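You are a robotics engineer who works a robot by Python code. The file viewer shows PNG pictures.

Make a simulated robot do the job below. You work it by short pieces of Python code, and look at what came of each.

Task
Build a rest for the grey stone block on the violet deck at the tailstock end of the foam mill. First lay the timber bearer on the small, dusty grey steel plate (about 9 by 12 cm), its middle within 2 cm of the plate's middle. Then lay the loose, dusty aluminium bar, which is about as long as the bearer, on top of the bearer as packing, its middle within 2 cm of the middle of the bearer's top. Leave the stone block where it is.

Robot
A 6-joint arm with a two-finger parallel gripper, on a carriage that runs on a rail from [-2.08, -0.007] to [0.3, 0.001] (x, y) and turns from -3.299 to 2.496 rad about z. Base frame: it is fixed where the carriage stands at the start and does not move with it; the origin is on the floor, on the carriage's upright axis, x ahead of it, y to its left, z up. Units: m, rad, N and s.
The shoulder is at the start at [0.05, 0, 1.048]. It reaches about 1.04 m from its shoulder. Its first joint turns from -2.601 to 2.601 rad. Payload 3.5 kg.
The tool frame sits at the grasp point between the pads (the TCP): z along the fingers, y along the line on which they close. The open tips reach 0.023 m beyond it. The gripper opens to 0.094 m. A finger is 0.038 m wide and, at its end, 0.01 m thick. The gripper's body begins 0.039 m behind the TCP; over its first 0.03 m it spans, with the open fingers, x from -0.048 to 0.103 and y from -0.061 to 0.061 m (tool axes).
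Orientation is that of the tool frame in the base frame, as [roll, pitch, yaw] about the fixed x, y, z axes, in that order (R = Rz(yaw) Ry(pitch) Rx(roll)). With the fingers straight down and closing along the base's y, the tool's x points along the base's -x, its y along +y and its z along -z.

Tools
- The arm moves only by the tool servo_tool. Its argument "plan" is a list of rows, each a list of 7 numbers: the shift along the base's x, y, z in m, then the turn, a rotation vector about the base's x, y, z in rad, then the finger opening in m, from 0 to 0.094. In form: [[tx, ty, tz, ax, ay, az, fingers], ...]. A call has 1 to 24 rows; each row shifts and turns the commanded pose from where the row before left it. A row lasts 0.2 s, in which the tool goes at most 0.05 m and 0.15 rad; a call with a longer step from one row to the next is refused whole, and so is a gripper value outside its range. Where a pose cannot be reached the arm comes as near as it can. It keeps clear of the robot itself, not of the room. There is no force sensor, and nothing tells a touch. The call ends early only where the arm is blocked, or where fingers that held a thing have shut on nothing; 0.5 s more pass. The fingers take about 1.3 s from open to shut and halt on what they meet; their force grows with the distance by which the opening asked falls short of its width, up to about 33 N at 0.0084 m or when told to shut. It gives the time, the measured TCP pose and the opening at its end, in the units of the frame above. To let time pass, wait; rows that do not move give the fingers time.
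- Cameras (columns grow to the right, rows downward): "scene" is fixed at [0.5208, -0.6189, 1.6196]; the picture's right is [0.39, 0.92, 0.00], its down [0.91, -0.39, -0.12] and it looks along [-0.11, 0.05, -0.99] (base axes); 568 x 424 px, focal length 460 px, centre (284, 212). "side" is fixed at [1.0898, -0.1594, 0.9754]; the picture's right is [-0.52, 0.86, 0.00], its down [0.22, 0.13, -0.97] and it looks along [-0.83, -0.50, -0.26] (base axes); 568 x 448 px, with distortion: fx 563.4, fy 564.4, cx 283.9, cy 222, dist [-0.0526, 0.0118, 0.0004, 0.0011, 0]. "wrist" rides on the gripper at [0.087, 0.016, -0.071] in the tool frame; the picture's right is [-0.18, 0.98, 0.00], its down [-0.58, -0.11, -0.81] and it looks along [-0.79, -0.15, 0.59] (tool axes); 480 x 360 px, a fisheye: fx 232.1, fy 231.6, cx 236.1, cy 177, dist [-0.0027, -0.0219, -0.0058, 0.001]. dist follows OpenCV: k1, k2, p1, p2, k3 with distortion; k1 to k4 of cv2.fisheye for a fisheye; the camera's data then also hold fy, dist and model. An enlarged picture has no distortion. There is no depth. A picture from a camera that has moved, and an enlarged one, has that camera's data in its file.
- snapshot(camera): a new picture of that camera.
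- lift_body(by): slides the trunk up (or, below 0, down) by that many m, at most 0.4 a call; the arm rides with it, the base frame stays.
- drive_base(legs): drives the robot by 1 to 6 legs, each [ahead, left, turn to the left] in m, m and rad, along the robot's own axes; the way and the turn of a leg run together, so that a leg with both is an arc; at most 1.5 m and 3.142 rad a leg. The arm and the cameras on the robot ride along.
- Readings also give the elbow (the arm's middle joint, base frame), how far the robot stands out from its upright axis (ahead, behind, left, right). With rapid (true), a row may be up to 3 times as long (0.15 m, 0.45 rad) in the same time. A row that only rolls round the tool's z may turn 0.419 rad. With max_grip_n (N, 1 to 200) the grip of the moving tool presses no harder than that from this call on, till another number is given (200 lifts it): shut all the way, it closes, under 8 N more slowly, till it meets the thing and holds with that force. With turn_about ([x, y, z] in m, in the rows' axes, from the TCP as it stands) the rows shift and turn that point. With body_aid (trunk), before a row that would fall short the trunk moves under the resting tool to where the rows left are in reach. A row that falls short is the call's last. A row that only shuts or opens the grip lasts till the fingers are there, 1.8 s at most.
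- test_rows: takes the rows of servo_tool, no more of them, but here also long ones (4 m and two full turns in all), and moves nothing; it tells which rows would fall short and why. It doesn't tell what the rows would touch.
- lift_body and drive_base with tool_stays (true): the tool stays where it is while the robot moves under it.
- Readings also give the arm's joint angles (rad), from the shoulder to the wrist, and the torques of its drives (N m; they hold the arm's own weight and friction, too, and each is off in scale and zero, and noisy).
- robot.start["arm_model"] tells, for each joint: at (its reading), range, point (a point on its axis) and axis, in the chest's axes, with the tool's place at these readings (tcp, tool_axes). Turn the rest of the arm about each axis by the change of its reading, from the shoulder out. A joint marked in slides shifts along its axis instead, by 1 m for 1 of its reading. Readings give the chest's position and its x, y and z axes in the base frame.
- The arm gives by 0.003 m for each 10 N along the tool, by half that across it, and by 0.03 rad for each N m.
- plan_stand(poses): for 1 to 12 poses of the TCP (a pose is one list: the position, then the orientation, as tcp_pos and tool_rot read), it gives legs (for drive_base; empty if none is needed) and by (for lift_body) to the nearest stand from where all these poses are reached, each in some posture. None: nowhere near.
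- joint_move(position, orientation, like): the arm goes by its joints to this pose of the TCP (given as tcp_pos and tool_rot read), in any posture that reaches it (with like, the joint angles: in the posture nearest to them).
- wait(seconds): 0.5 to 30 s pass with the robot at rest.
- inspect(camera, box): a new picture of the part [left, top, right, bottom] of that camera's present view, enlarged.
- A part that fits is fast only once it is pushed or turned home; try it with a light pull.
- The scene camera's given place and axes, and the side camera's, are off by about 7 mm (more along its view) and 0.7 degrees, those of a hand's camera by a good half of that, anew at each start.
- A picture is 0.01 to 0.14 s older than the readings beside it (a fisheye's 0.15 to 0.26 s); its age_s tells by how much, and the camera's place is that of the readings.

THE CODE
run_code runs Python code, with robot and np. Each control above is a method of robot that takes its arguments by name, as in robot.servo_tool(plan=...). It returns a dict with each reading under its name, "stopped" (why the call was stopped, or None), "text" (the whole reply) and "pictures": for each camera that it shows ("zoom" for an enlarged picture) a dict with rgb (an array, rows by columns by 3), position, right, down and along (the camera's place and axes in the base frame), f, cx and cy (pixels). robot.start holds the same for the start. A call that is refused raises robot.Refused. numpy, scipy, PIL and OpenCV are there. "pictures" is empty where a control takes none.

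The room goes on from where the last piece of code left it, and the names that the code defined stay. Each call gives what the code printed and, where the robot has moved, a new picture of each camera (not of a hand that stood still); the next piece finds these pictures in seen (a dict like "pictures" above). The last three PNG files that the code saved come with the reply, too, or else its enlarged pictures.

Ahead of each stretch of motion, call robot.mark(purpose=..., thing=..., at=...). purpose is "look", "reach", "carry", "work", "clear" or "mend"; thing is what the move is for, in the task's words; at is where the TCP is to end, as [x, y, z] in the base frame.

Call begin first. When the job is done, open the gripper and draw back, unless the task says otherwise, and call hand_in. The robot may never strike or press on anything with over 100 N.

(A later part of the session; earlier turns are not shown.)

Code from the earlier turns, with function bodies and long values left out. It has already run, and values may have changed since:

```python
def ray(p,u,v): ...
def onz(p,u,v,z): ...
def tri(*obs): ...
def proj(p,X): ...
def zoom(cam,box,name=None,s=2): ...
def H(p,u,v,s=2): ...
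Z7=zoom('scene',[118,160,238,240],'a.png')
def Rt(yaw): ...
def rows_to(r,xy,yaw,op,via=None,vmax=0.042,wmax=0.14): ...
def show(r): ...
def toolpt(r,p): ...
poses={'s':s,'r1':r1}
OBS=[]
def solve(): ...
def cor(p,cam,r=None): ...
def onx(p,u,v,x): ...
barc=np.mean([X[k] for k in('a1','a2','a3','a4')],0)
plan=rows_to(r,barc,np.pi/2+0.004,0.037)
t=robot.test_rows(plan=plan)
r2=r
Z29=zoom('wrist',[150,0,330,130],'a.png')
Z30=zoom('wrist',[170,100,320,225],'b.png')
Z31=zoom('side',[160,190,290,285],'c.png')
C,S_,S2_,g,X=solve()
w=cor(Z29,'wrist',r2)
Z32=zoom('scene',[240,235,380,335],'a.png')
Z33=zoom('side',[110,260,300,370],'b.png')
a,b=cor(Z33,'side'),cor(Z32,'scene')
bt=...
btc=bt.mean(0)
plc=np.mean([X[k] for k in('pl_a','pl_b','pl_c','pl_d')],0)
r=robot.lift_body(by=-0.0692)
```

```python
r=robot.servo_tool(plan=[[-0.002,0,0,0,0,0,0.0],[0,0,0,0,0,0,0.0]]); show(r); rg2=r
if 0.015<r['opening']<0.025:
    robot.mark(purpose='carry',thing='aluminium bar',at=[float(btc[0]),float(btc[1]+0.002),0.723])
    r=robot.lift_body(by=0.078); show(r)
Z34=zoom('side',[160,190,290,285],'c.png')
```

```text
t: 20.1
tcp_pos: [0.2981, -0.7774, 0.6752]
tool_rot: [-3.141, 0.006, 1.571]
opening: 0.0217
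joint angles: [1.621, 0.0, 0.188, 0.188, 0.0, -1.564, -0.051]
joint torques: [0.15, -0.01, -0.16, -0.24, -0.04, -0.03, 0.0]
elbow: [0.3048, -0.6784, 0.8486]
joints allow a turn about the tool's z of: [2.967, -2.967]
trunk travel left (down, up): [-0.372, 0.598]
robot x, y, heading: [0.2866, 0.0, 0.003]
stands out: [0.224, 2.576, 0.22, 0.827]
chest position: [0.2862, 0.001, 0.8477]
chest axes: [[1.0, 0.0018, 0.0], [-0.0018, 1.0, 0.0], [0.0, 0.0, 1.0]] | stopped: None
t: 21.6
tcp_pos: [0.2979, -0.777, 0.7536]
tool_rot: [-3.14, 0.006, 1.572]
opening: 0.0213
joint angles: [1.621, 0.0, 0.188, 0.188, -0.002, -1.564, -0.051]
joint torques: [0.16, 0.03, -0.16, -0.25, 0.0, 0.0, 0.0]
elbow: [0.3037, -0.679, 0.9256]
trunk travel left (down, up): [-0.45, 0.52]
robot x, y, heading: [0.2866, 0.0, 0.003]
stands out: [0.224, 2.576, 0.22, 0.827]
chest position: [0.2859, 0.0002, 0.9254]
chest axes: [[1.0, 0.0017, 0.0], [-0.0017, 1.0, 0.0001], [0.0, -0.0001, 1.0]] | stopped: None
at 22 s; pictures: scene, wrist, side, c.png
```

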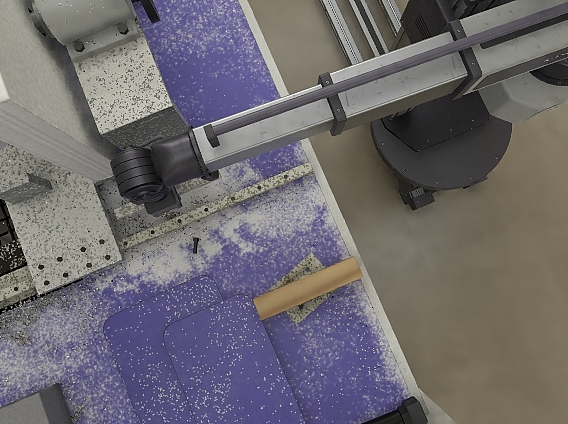

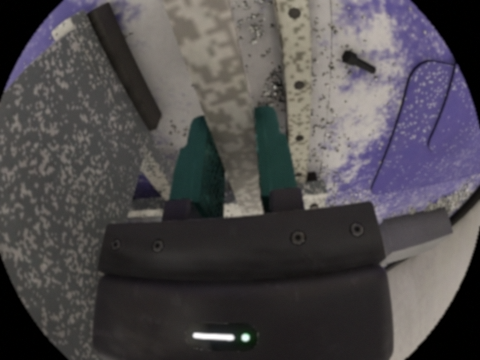

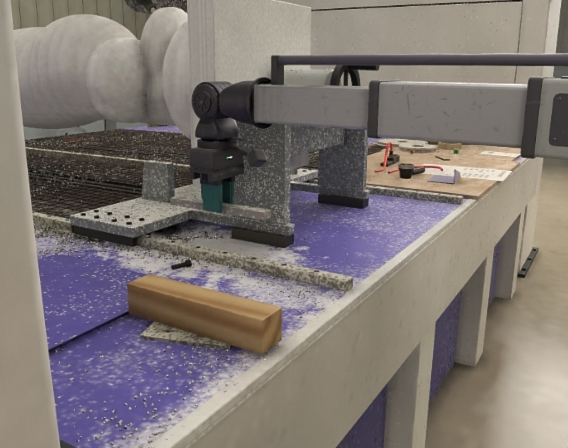

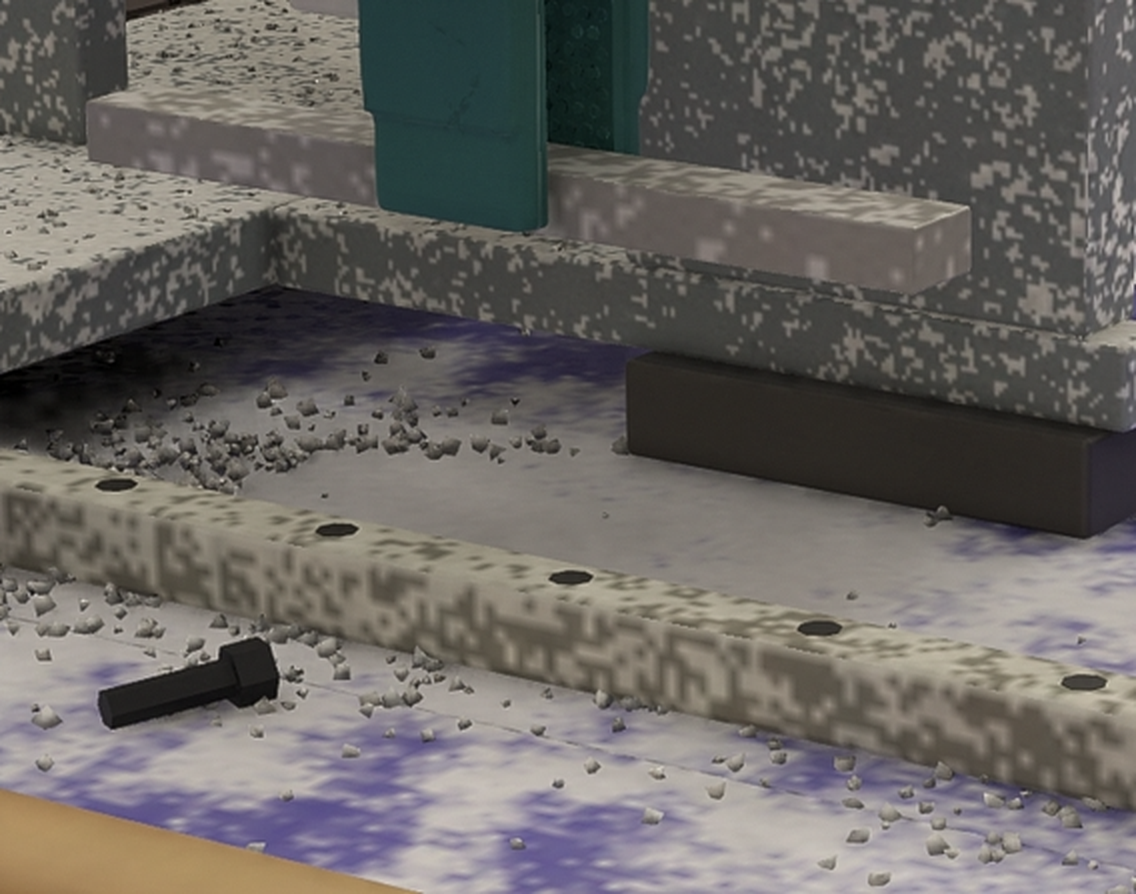

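```python
r=robot.servo_tool(plan=rows_to(r,[btc[0],btc[1]+0.0015],np.pi/2+0.004,0.0,vmax=0.036)); show(r)
Z35=zoom('side',[110,240,300,360],'a.png')
Z36=zoom('scene',[240,235,380,335],'b.png')
```

```text
t: 24.3
tcp_pos: [0.5736, -0.5951, 0.7541]
tool_rot: [3.14, 0.0, 1.572]
opening: 0.0213
joint angles: [1.196, 0.0, 0.122, 0.122, 0.0, -1.571, 0.377]
joint torques: [0.39, 0.01, 0.18, 0.11, 0.05, -0.03, -0.04]
elbow: [0.5364, -0.5059, 0.9259]
joints allow a turn about the tool's z of: [2.618, -3.316]
trunk travel left (down, up): [-0.45, 0.52]
robot x, y, heading: [0.2866, 0.0, 0.003]
stands out: [0.334, 2.576, 0.22, 0.646]
chest position: [0.2859, 0.0003, 0.9255]
chest axes: [[1.0, 0.0017, 0.0], [-0.0017, 1.0, 0.0001], [0.0, -0.0001, 1.0]] | stopped: None
at 24 s; pictures: scene, wrist, side, a.png, b.png
```

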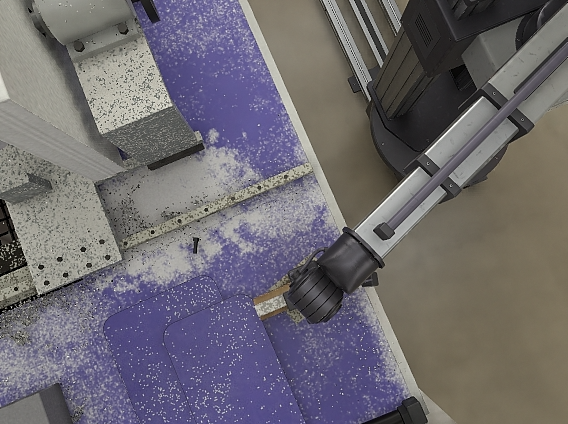

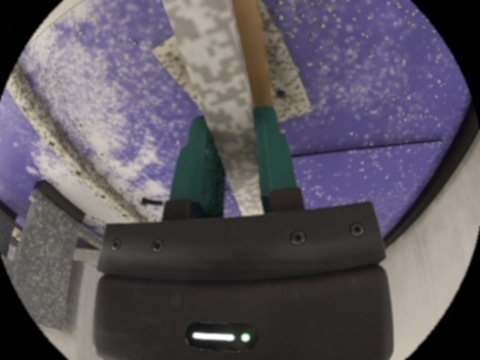

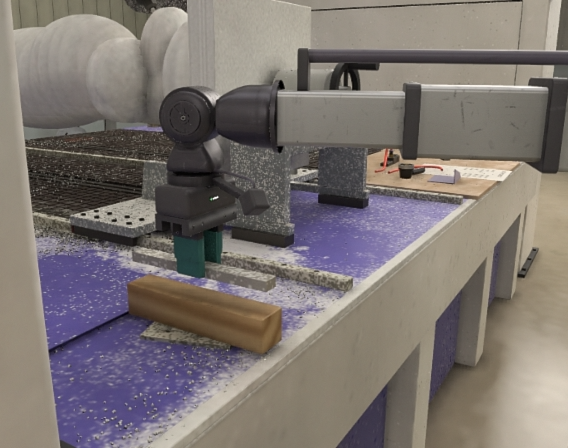

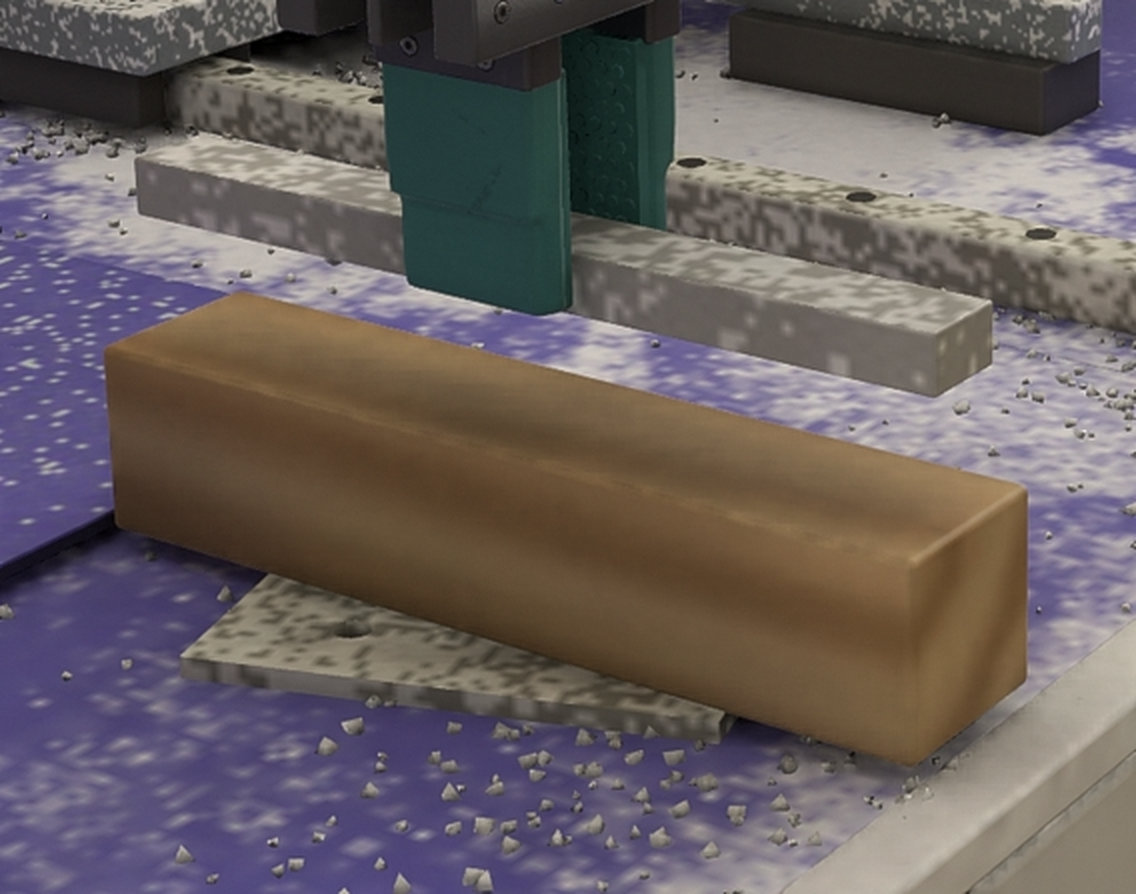

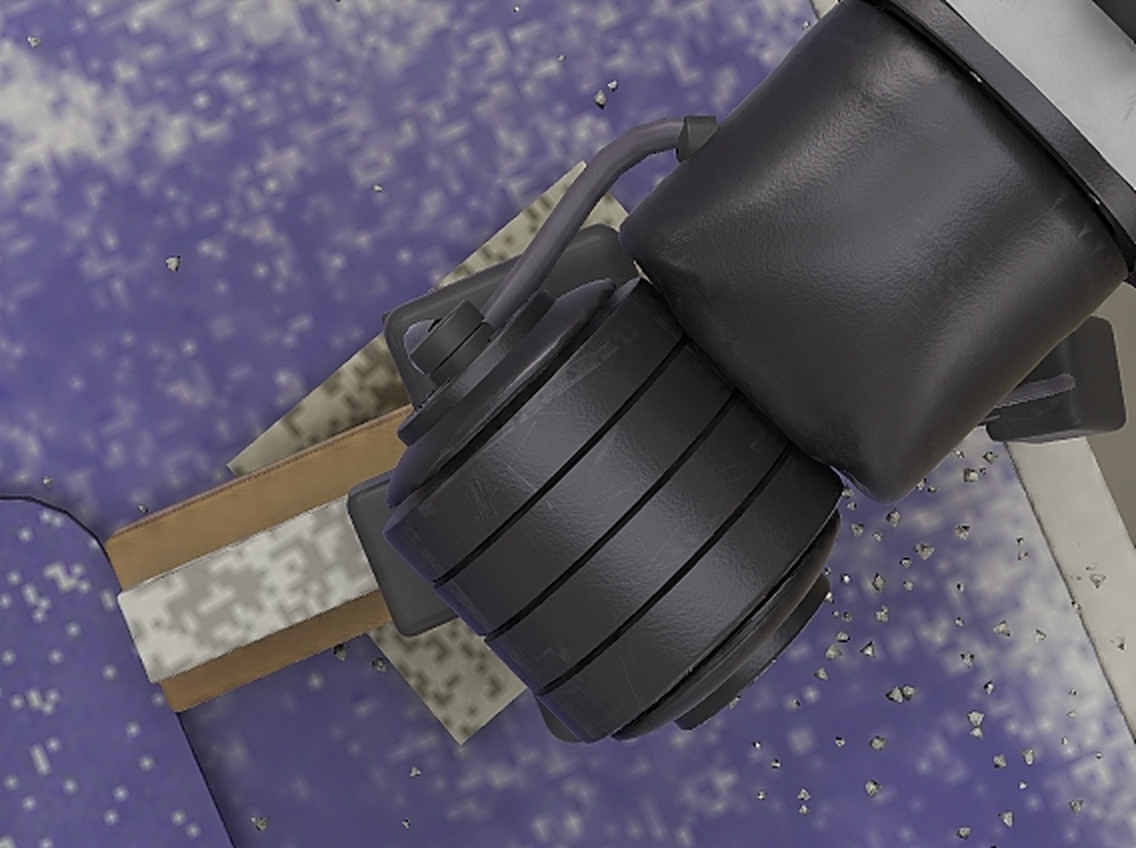

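```python
a,b=cor(Z35,'side'),cor(Z36,'scene')
f1=tri(H(a,135,158),H(b,152,684));f2=tri(H(a,200,133),H(b,116,597));print(f1,f2)
for uv in[(135,158),(139,214),(935,333),(936,398)]: print(onx(*H(a,*uv),f1[0][0]))
print('tip',onx(*H(a,572,305),f1[0][0]))
print('bearer',[onx(*H(a,*uv),x) for uv,x in[((104,351),.5961),((915,565),.5949),((117,526),.5961),((917,767),.5949)]])
```

```text
(array([ 0.5843, -0.7044,  0.7409]), [0.00027453787200595577, 0.0002745378720058285]) (array([ 0.5631, -0.7048,  0.741 ]), [0.000102453737623911, 0.00010245373762391909])
[ 0.5843 -0.704   0.7409]
[ 0.5843 -0.7039  0.7276]
[ 0.5843 -0.4888  0.7426]
[ 0.5843 -0.4886  0.7292]
tip [ 0.5843 -0.5787  0.7305]
bearer [array([ 0.5961, -0.7054,  0.698 ]), array([ 0.5949, -0.4867,  0.6985]), array([ 0.5961, -0.7051,  0.6552]), array([ 0.5949, -0.4864,  0.6554])]
at 24 s; pictures: none, as the robot has not moved
```

```python
r=robot.lift_body(by=-0.0297); show(r)
robot.mark(purpose='clear',thing='aluminium bar',at=[0.574,-0.595,0.874])
r=robot.servo_tool(plan=[[0,0,0,0,0,0,0.07]]); show(r)
if r['opening']>0.04:
    r=robot.lift_body(by=0.15); show(r)
Z37=zoom('side',[110,240,300,360],'a.png')
Z38=zoom('scene',[240,235,380,335],'b.png')
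```

```text
t: 25.1
tcp_pos: [0.5716, -0.598, 0.7256]
tool_rot: [3.139, 0.004, 1.571]
opening: 0.0217
joint angles: [1.196, 0.0, 0.122, 0.122, 0.0, -1.569, 0.375]
joint torques: [-0.16, 0.01, -0.76, -0.87, -0.19, 0.06, 0.06]
elbow: [0.537, -0.5026, 0.8956]
trunk travel left (down, up): [-0.421, 0.549]
robot x, y, heading: [0.2866, 0.0, 0.003]
stands out: [0.334, 2.576, 0.221, 0.646]
chest position: [0.285, 0.0019, 0.8953]
chest axes: [[1.0, 0.0017, 0.0005], [-0.0017, 1.0, -0.0011], [-0.0005, 0.0011, 1.0]] | stopped: None
t: 26.3
tcp_pos: [0.5728, -0.5974, 0.7237]
tool_rot: [3.137, -0.002, 1.572]
opening: 0.0702
joint angles: [1.197, 0.0, 0.122, 0.122, 0.005, -1.569, 0.374]
joint torques: [0.03, 0.03, -0.14, -0.19, 0.01, -0.06, 0.0]
elbow: [0.5376, -0.5018, 0.8958]
joints allow a turn about the tool's z of: [2.618, -3.316]
trunk travel left (down, up): [-0.421, 0.549]
robot x, y, heading: [0.2866, 0.0, 0.003]
stands out: [0.335, 2.576, 0.22, 0.646]
chest position: [0.2867, 0.0008, 0.8966]
chest axes: [[1.0, 0.0017, 0.0], [-0.0017, 1.0, 0.0], [0.0, 0.0, 1.0]] | stopped: None
t: 28.6
tcp_pos: [0.5744, -0.5968, 0.8735]
tool_rot: [3.137, -0.002, 1.572]
opening: 0.0702
joint angles: [1.197, 0.0, 0.122, 0.122, 0.005, -1.569, 0.374]
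joint torques: [0.16, 0.04, -0.07, 0.26, 0.03, -0.02, 0.0]
elbow: [0.5331, -0.5037, 1.0467]
trunk travel left (down, up): [-0.571, 0.399]
robot x, y, heading: [0.2866, 0.0, 0.003]
stands out: [0.335, 2.576, 0.22, 0.646]
chest position: [0.2847, 0.0008, 1.046]
chest axes: [[1.0, 0.0017, 0.0], [-0.0017, 1.0, 0.0], [0.0, 0.0, 1.0]] | stopped: None
at 29 s; pictures: scene, wrist, side, a.png, b.png
```

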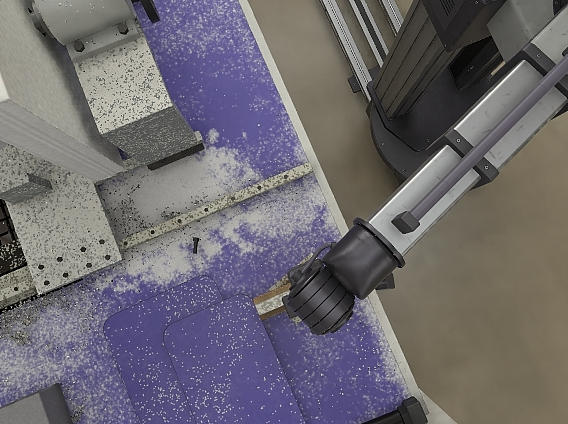

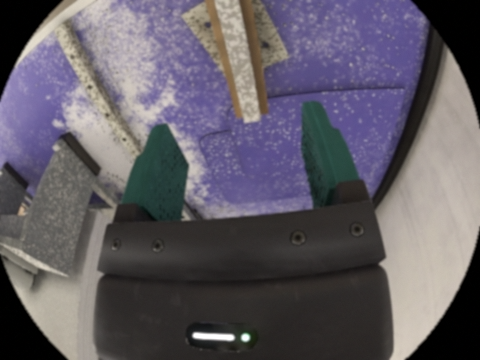

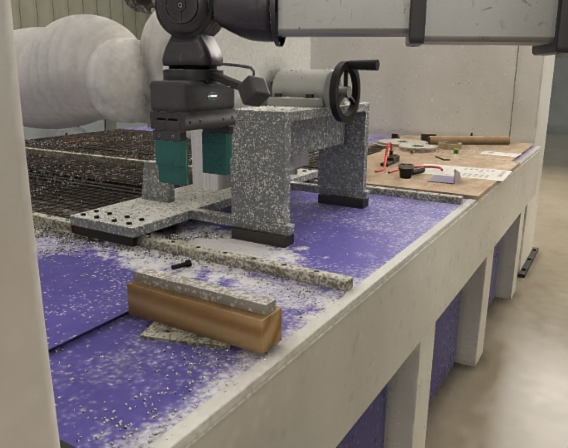

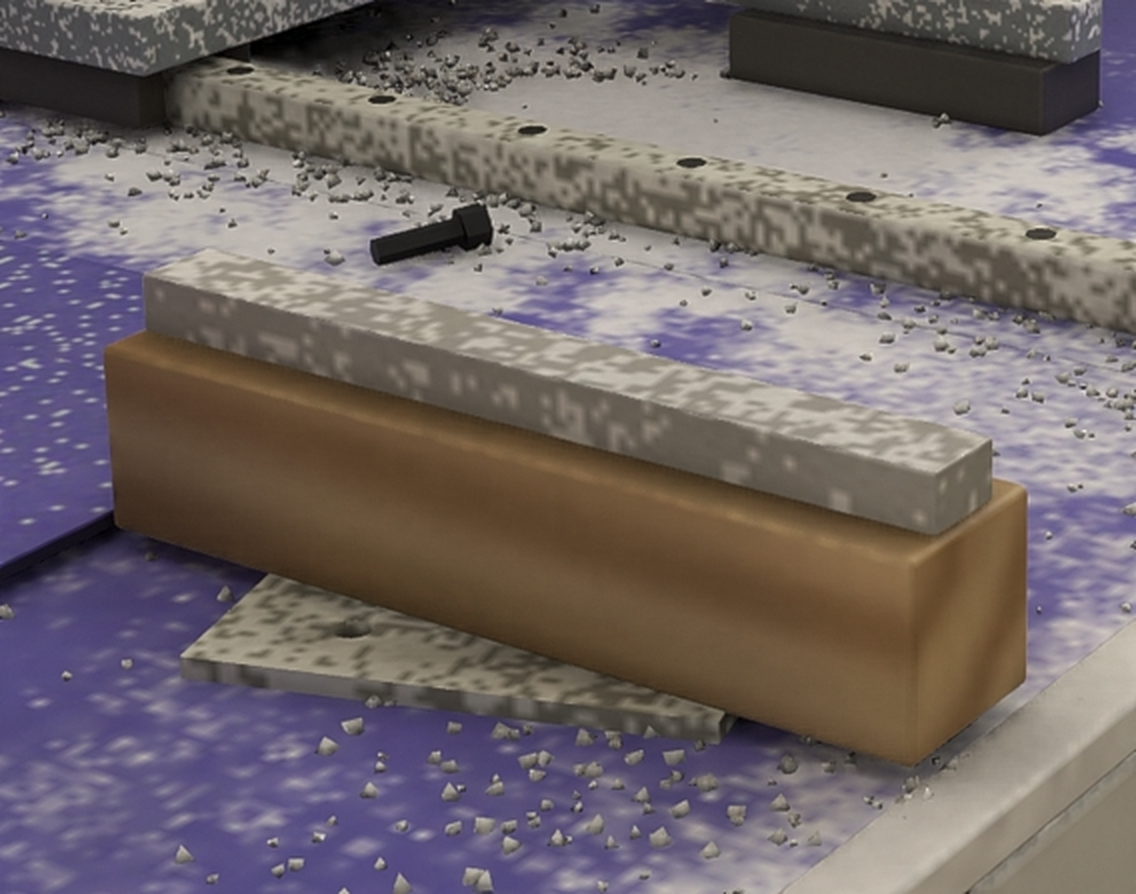

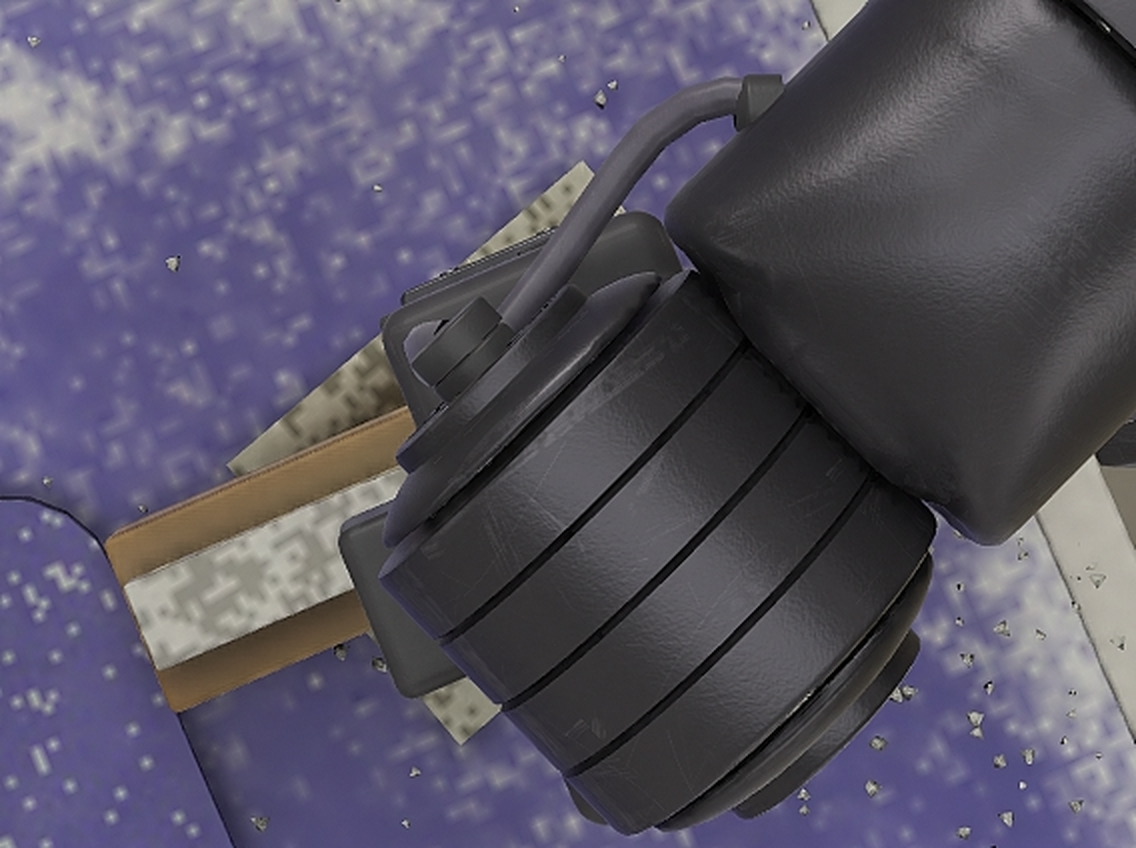

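```python
a,b=cor(Z37,'side'),cor(Z38,'scene')
f1=tri(H(a,143,274),H(b,158,672))[0];f2=tri(H(a,208,249),H(b,123,586))[0]
bc=np.mean([f1,f2,onz(*H(a,935,474),f1[2]),onz(*H(a,992,439),f1[2])],0)
print('bar top',bc,'to bearer',np.linalg.norm((bc-btc)[:2]),'bearer to plate',np.linalg.norm((btc-plc)[:2]))
print('bearer corner',tri(H(a,104,351),H(b,176,714))[0],bt[2],'plate corner',tri(H(a,180,657),H(b,461,745))[0],X['pl_c'])
```

```text
bar top [ 0.5734 -0.597   0.7129] to bearer 0.00030940784027051657 bearer to plate 0.006619727892552506
bearer corner [ 0.5962 -0.7058  0.698 ] [ 0.5961 -0.7058  0.698 ] plate corner [ 0.6349 -0.6464  0.6539] [ 0.635  -0.6463  0.6541]
at 29 s; pictures: none, as the robot has not moved
```

Request:
hand_in()

```text
Handed in.
```

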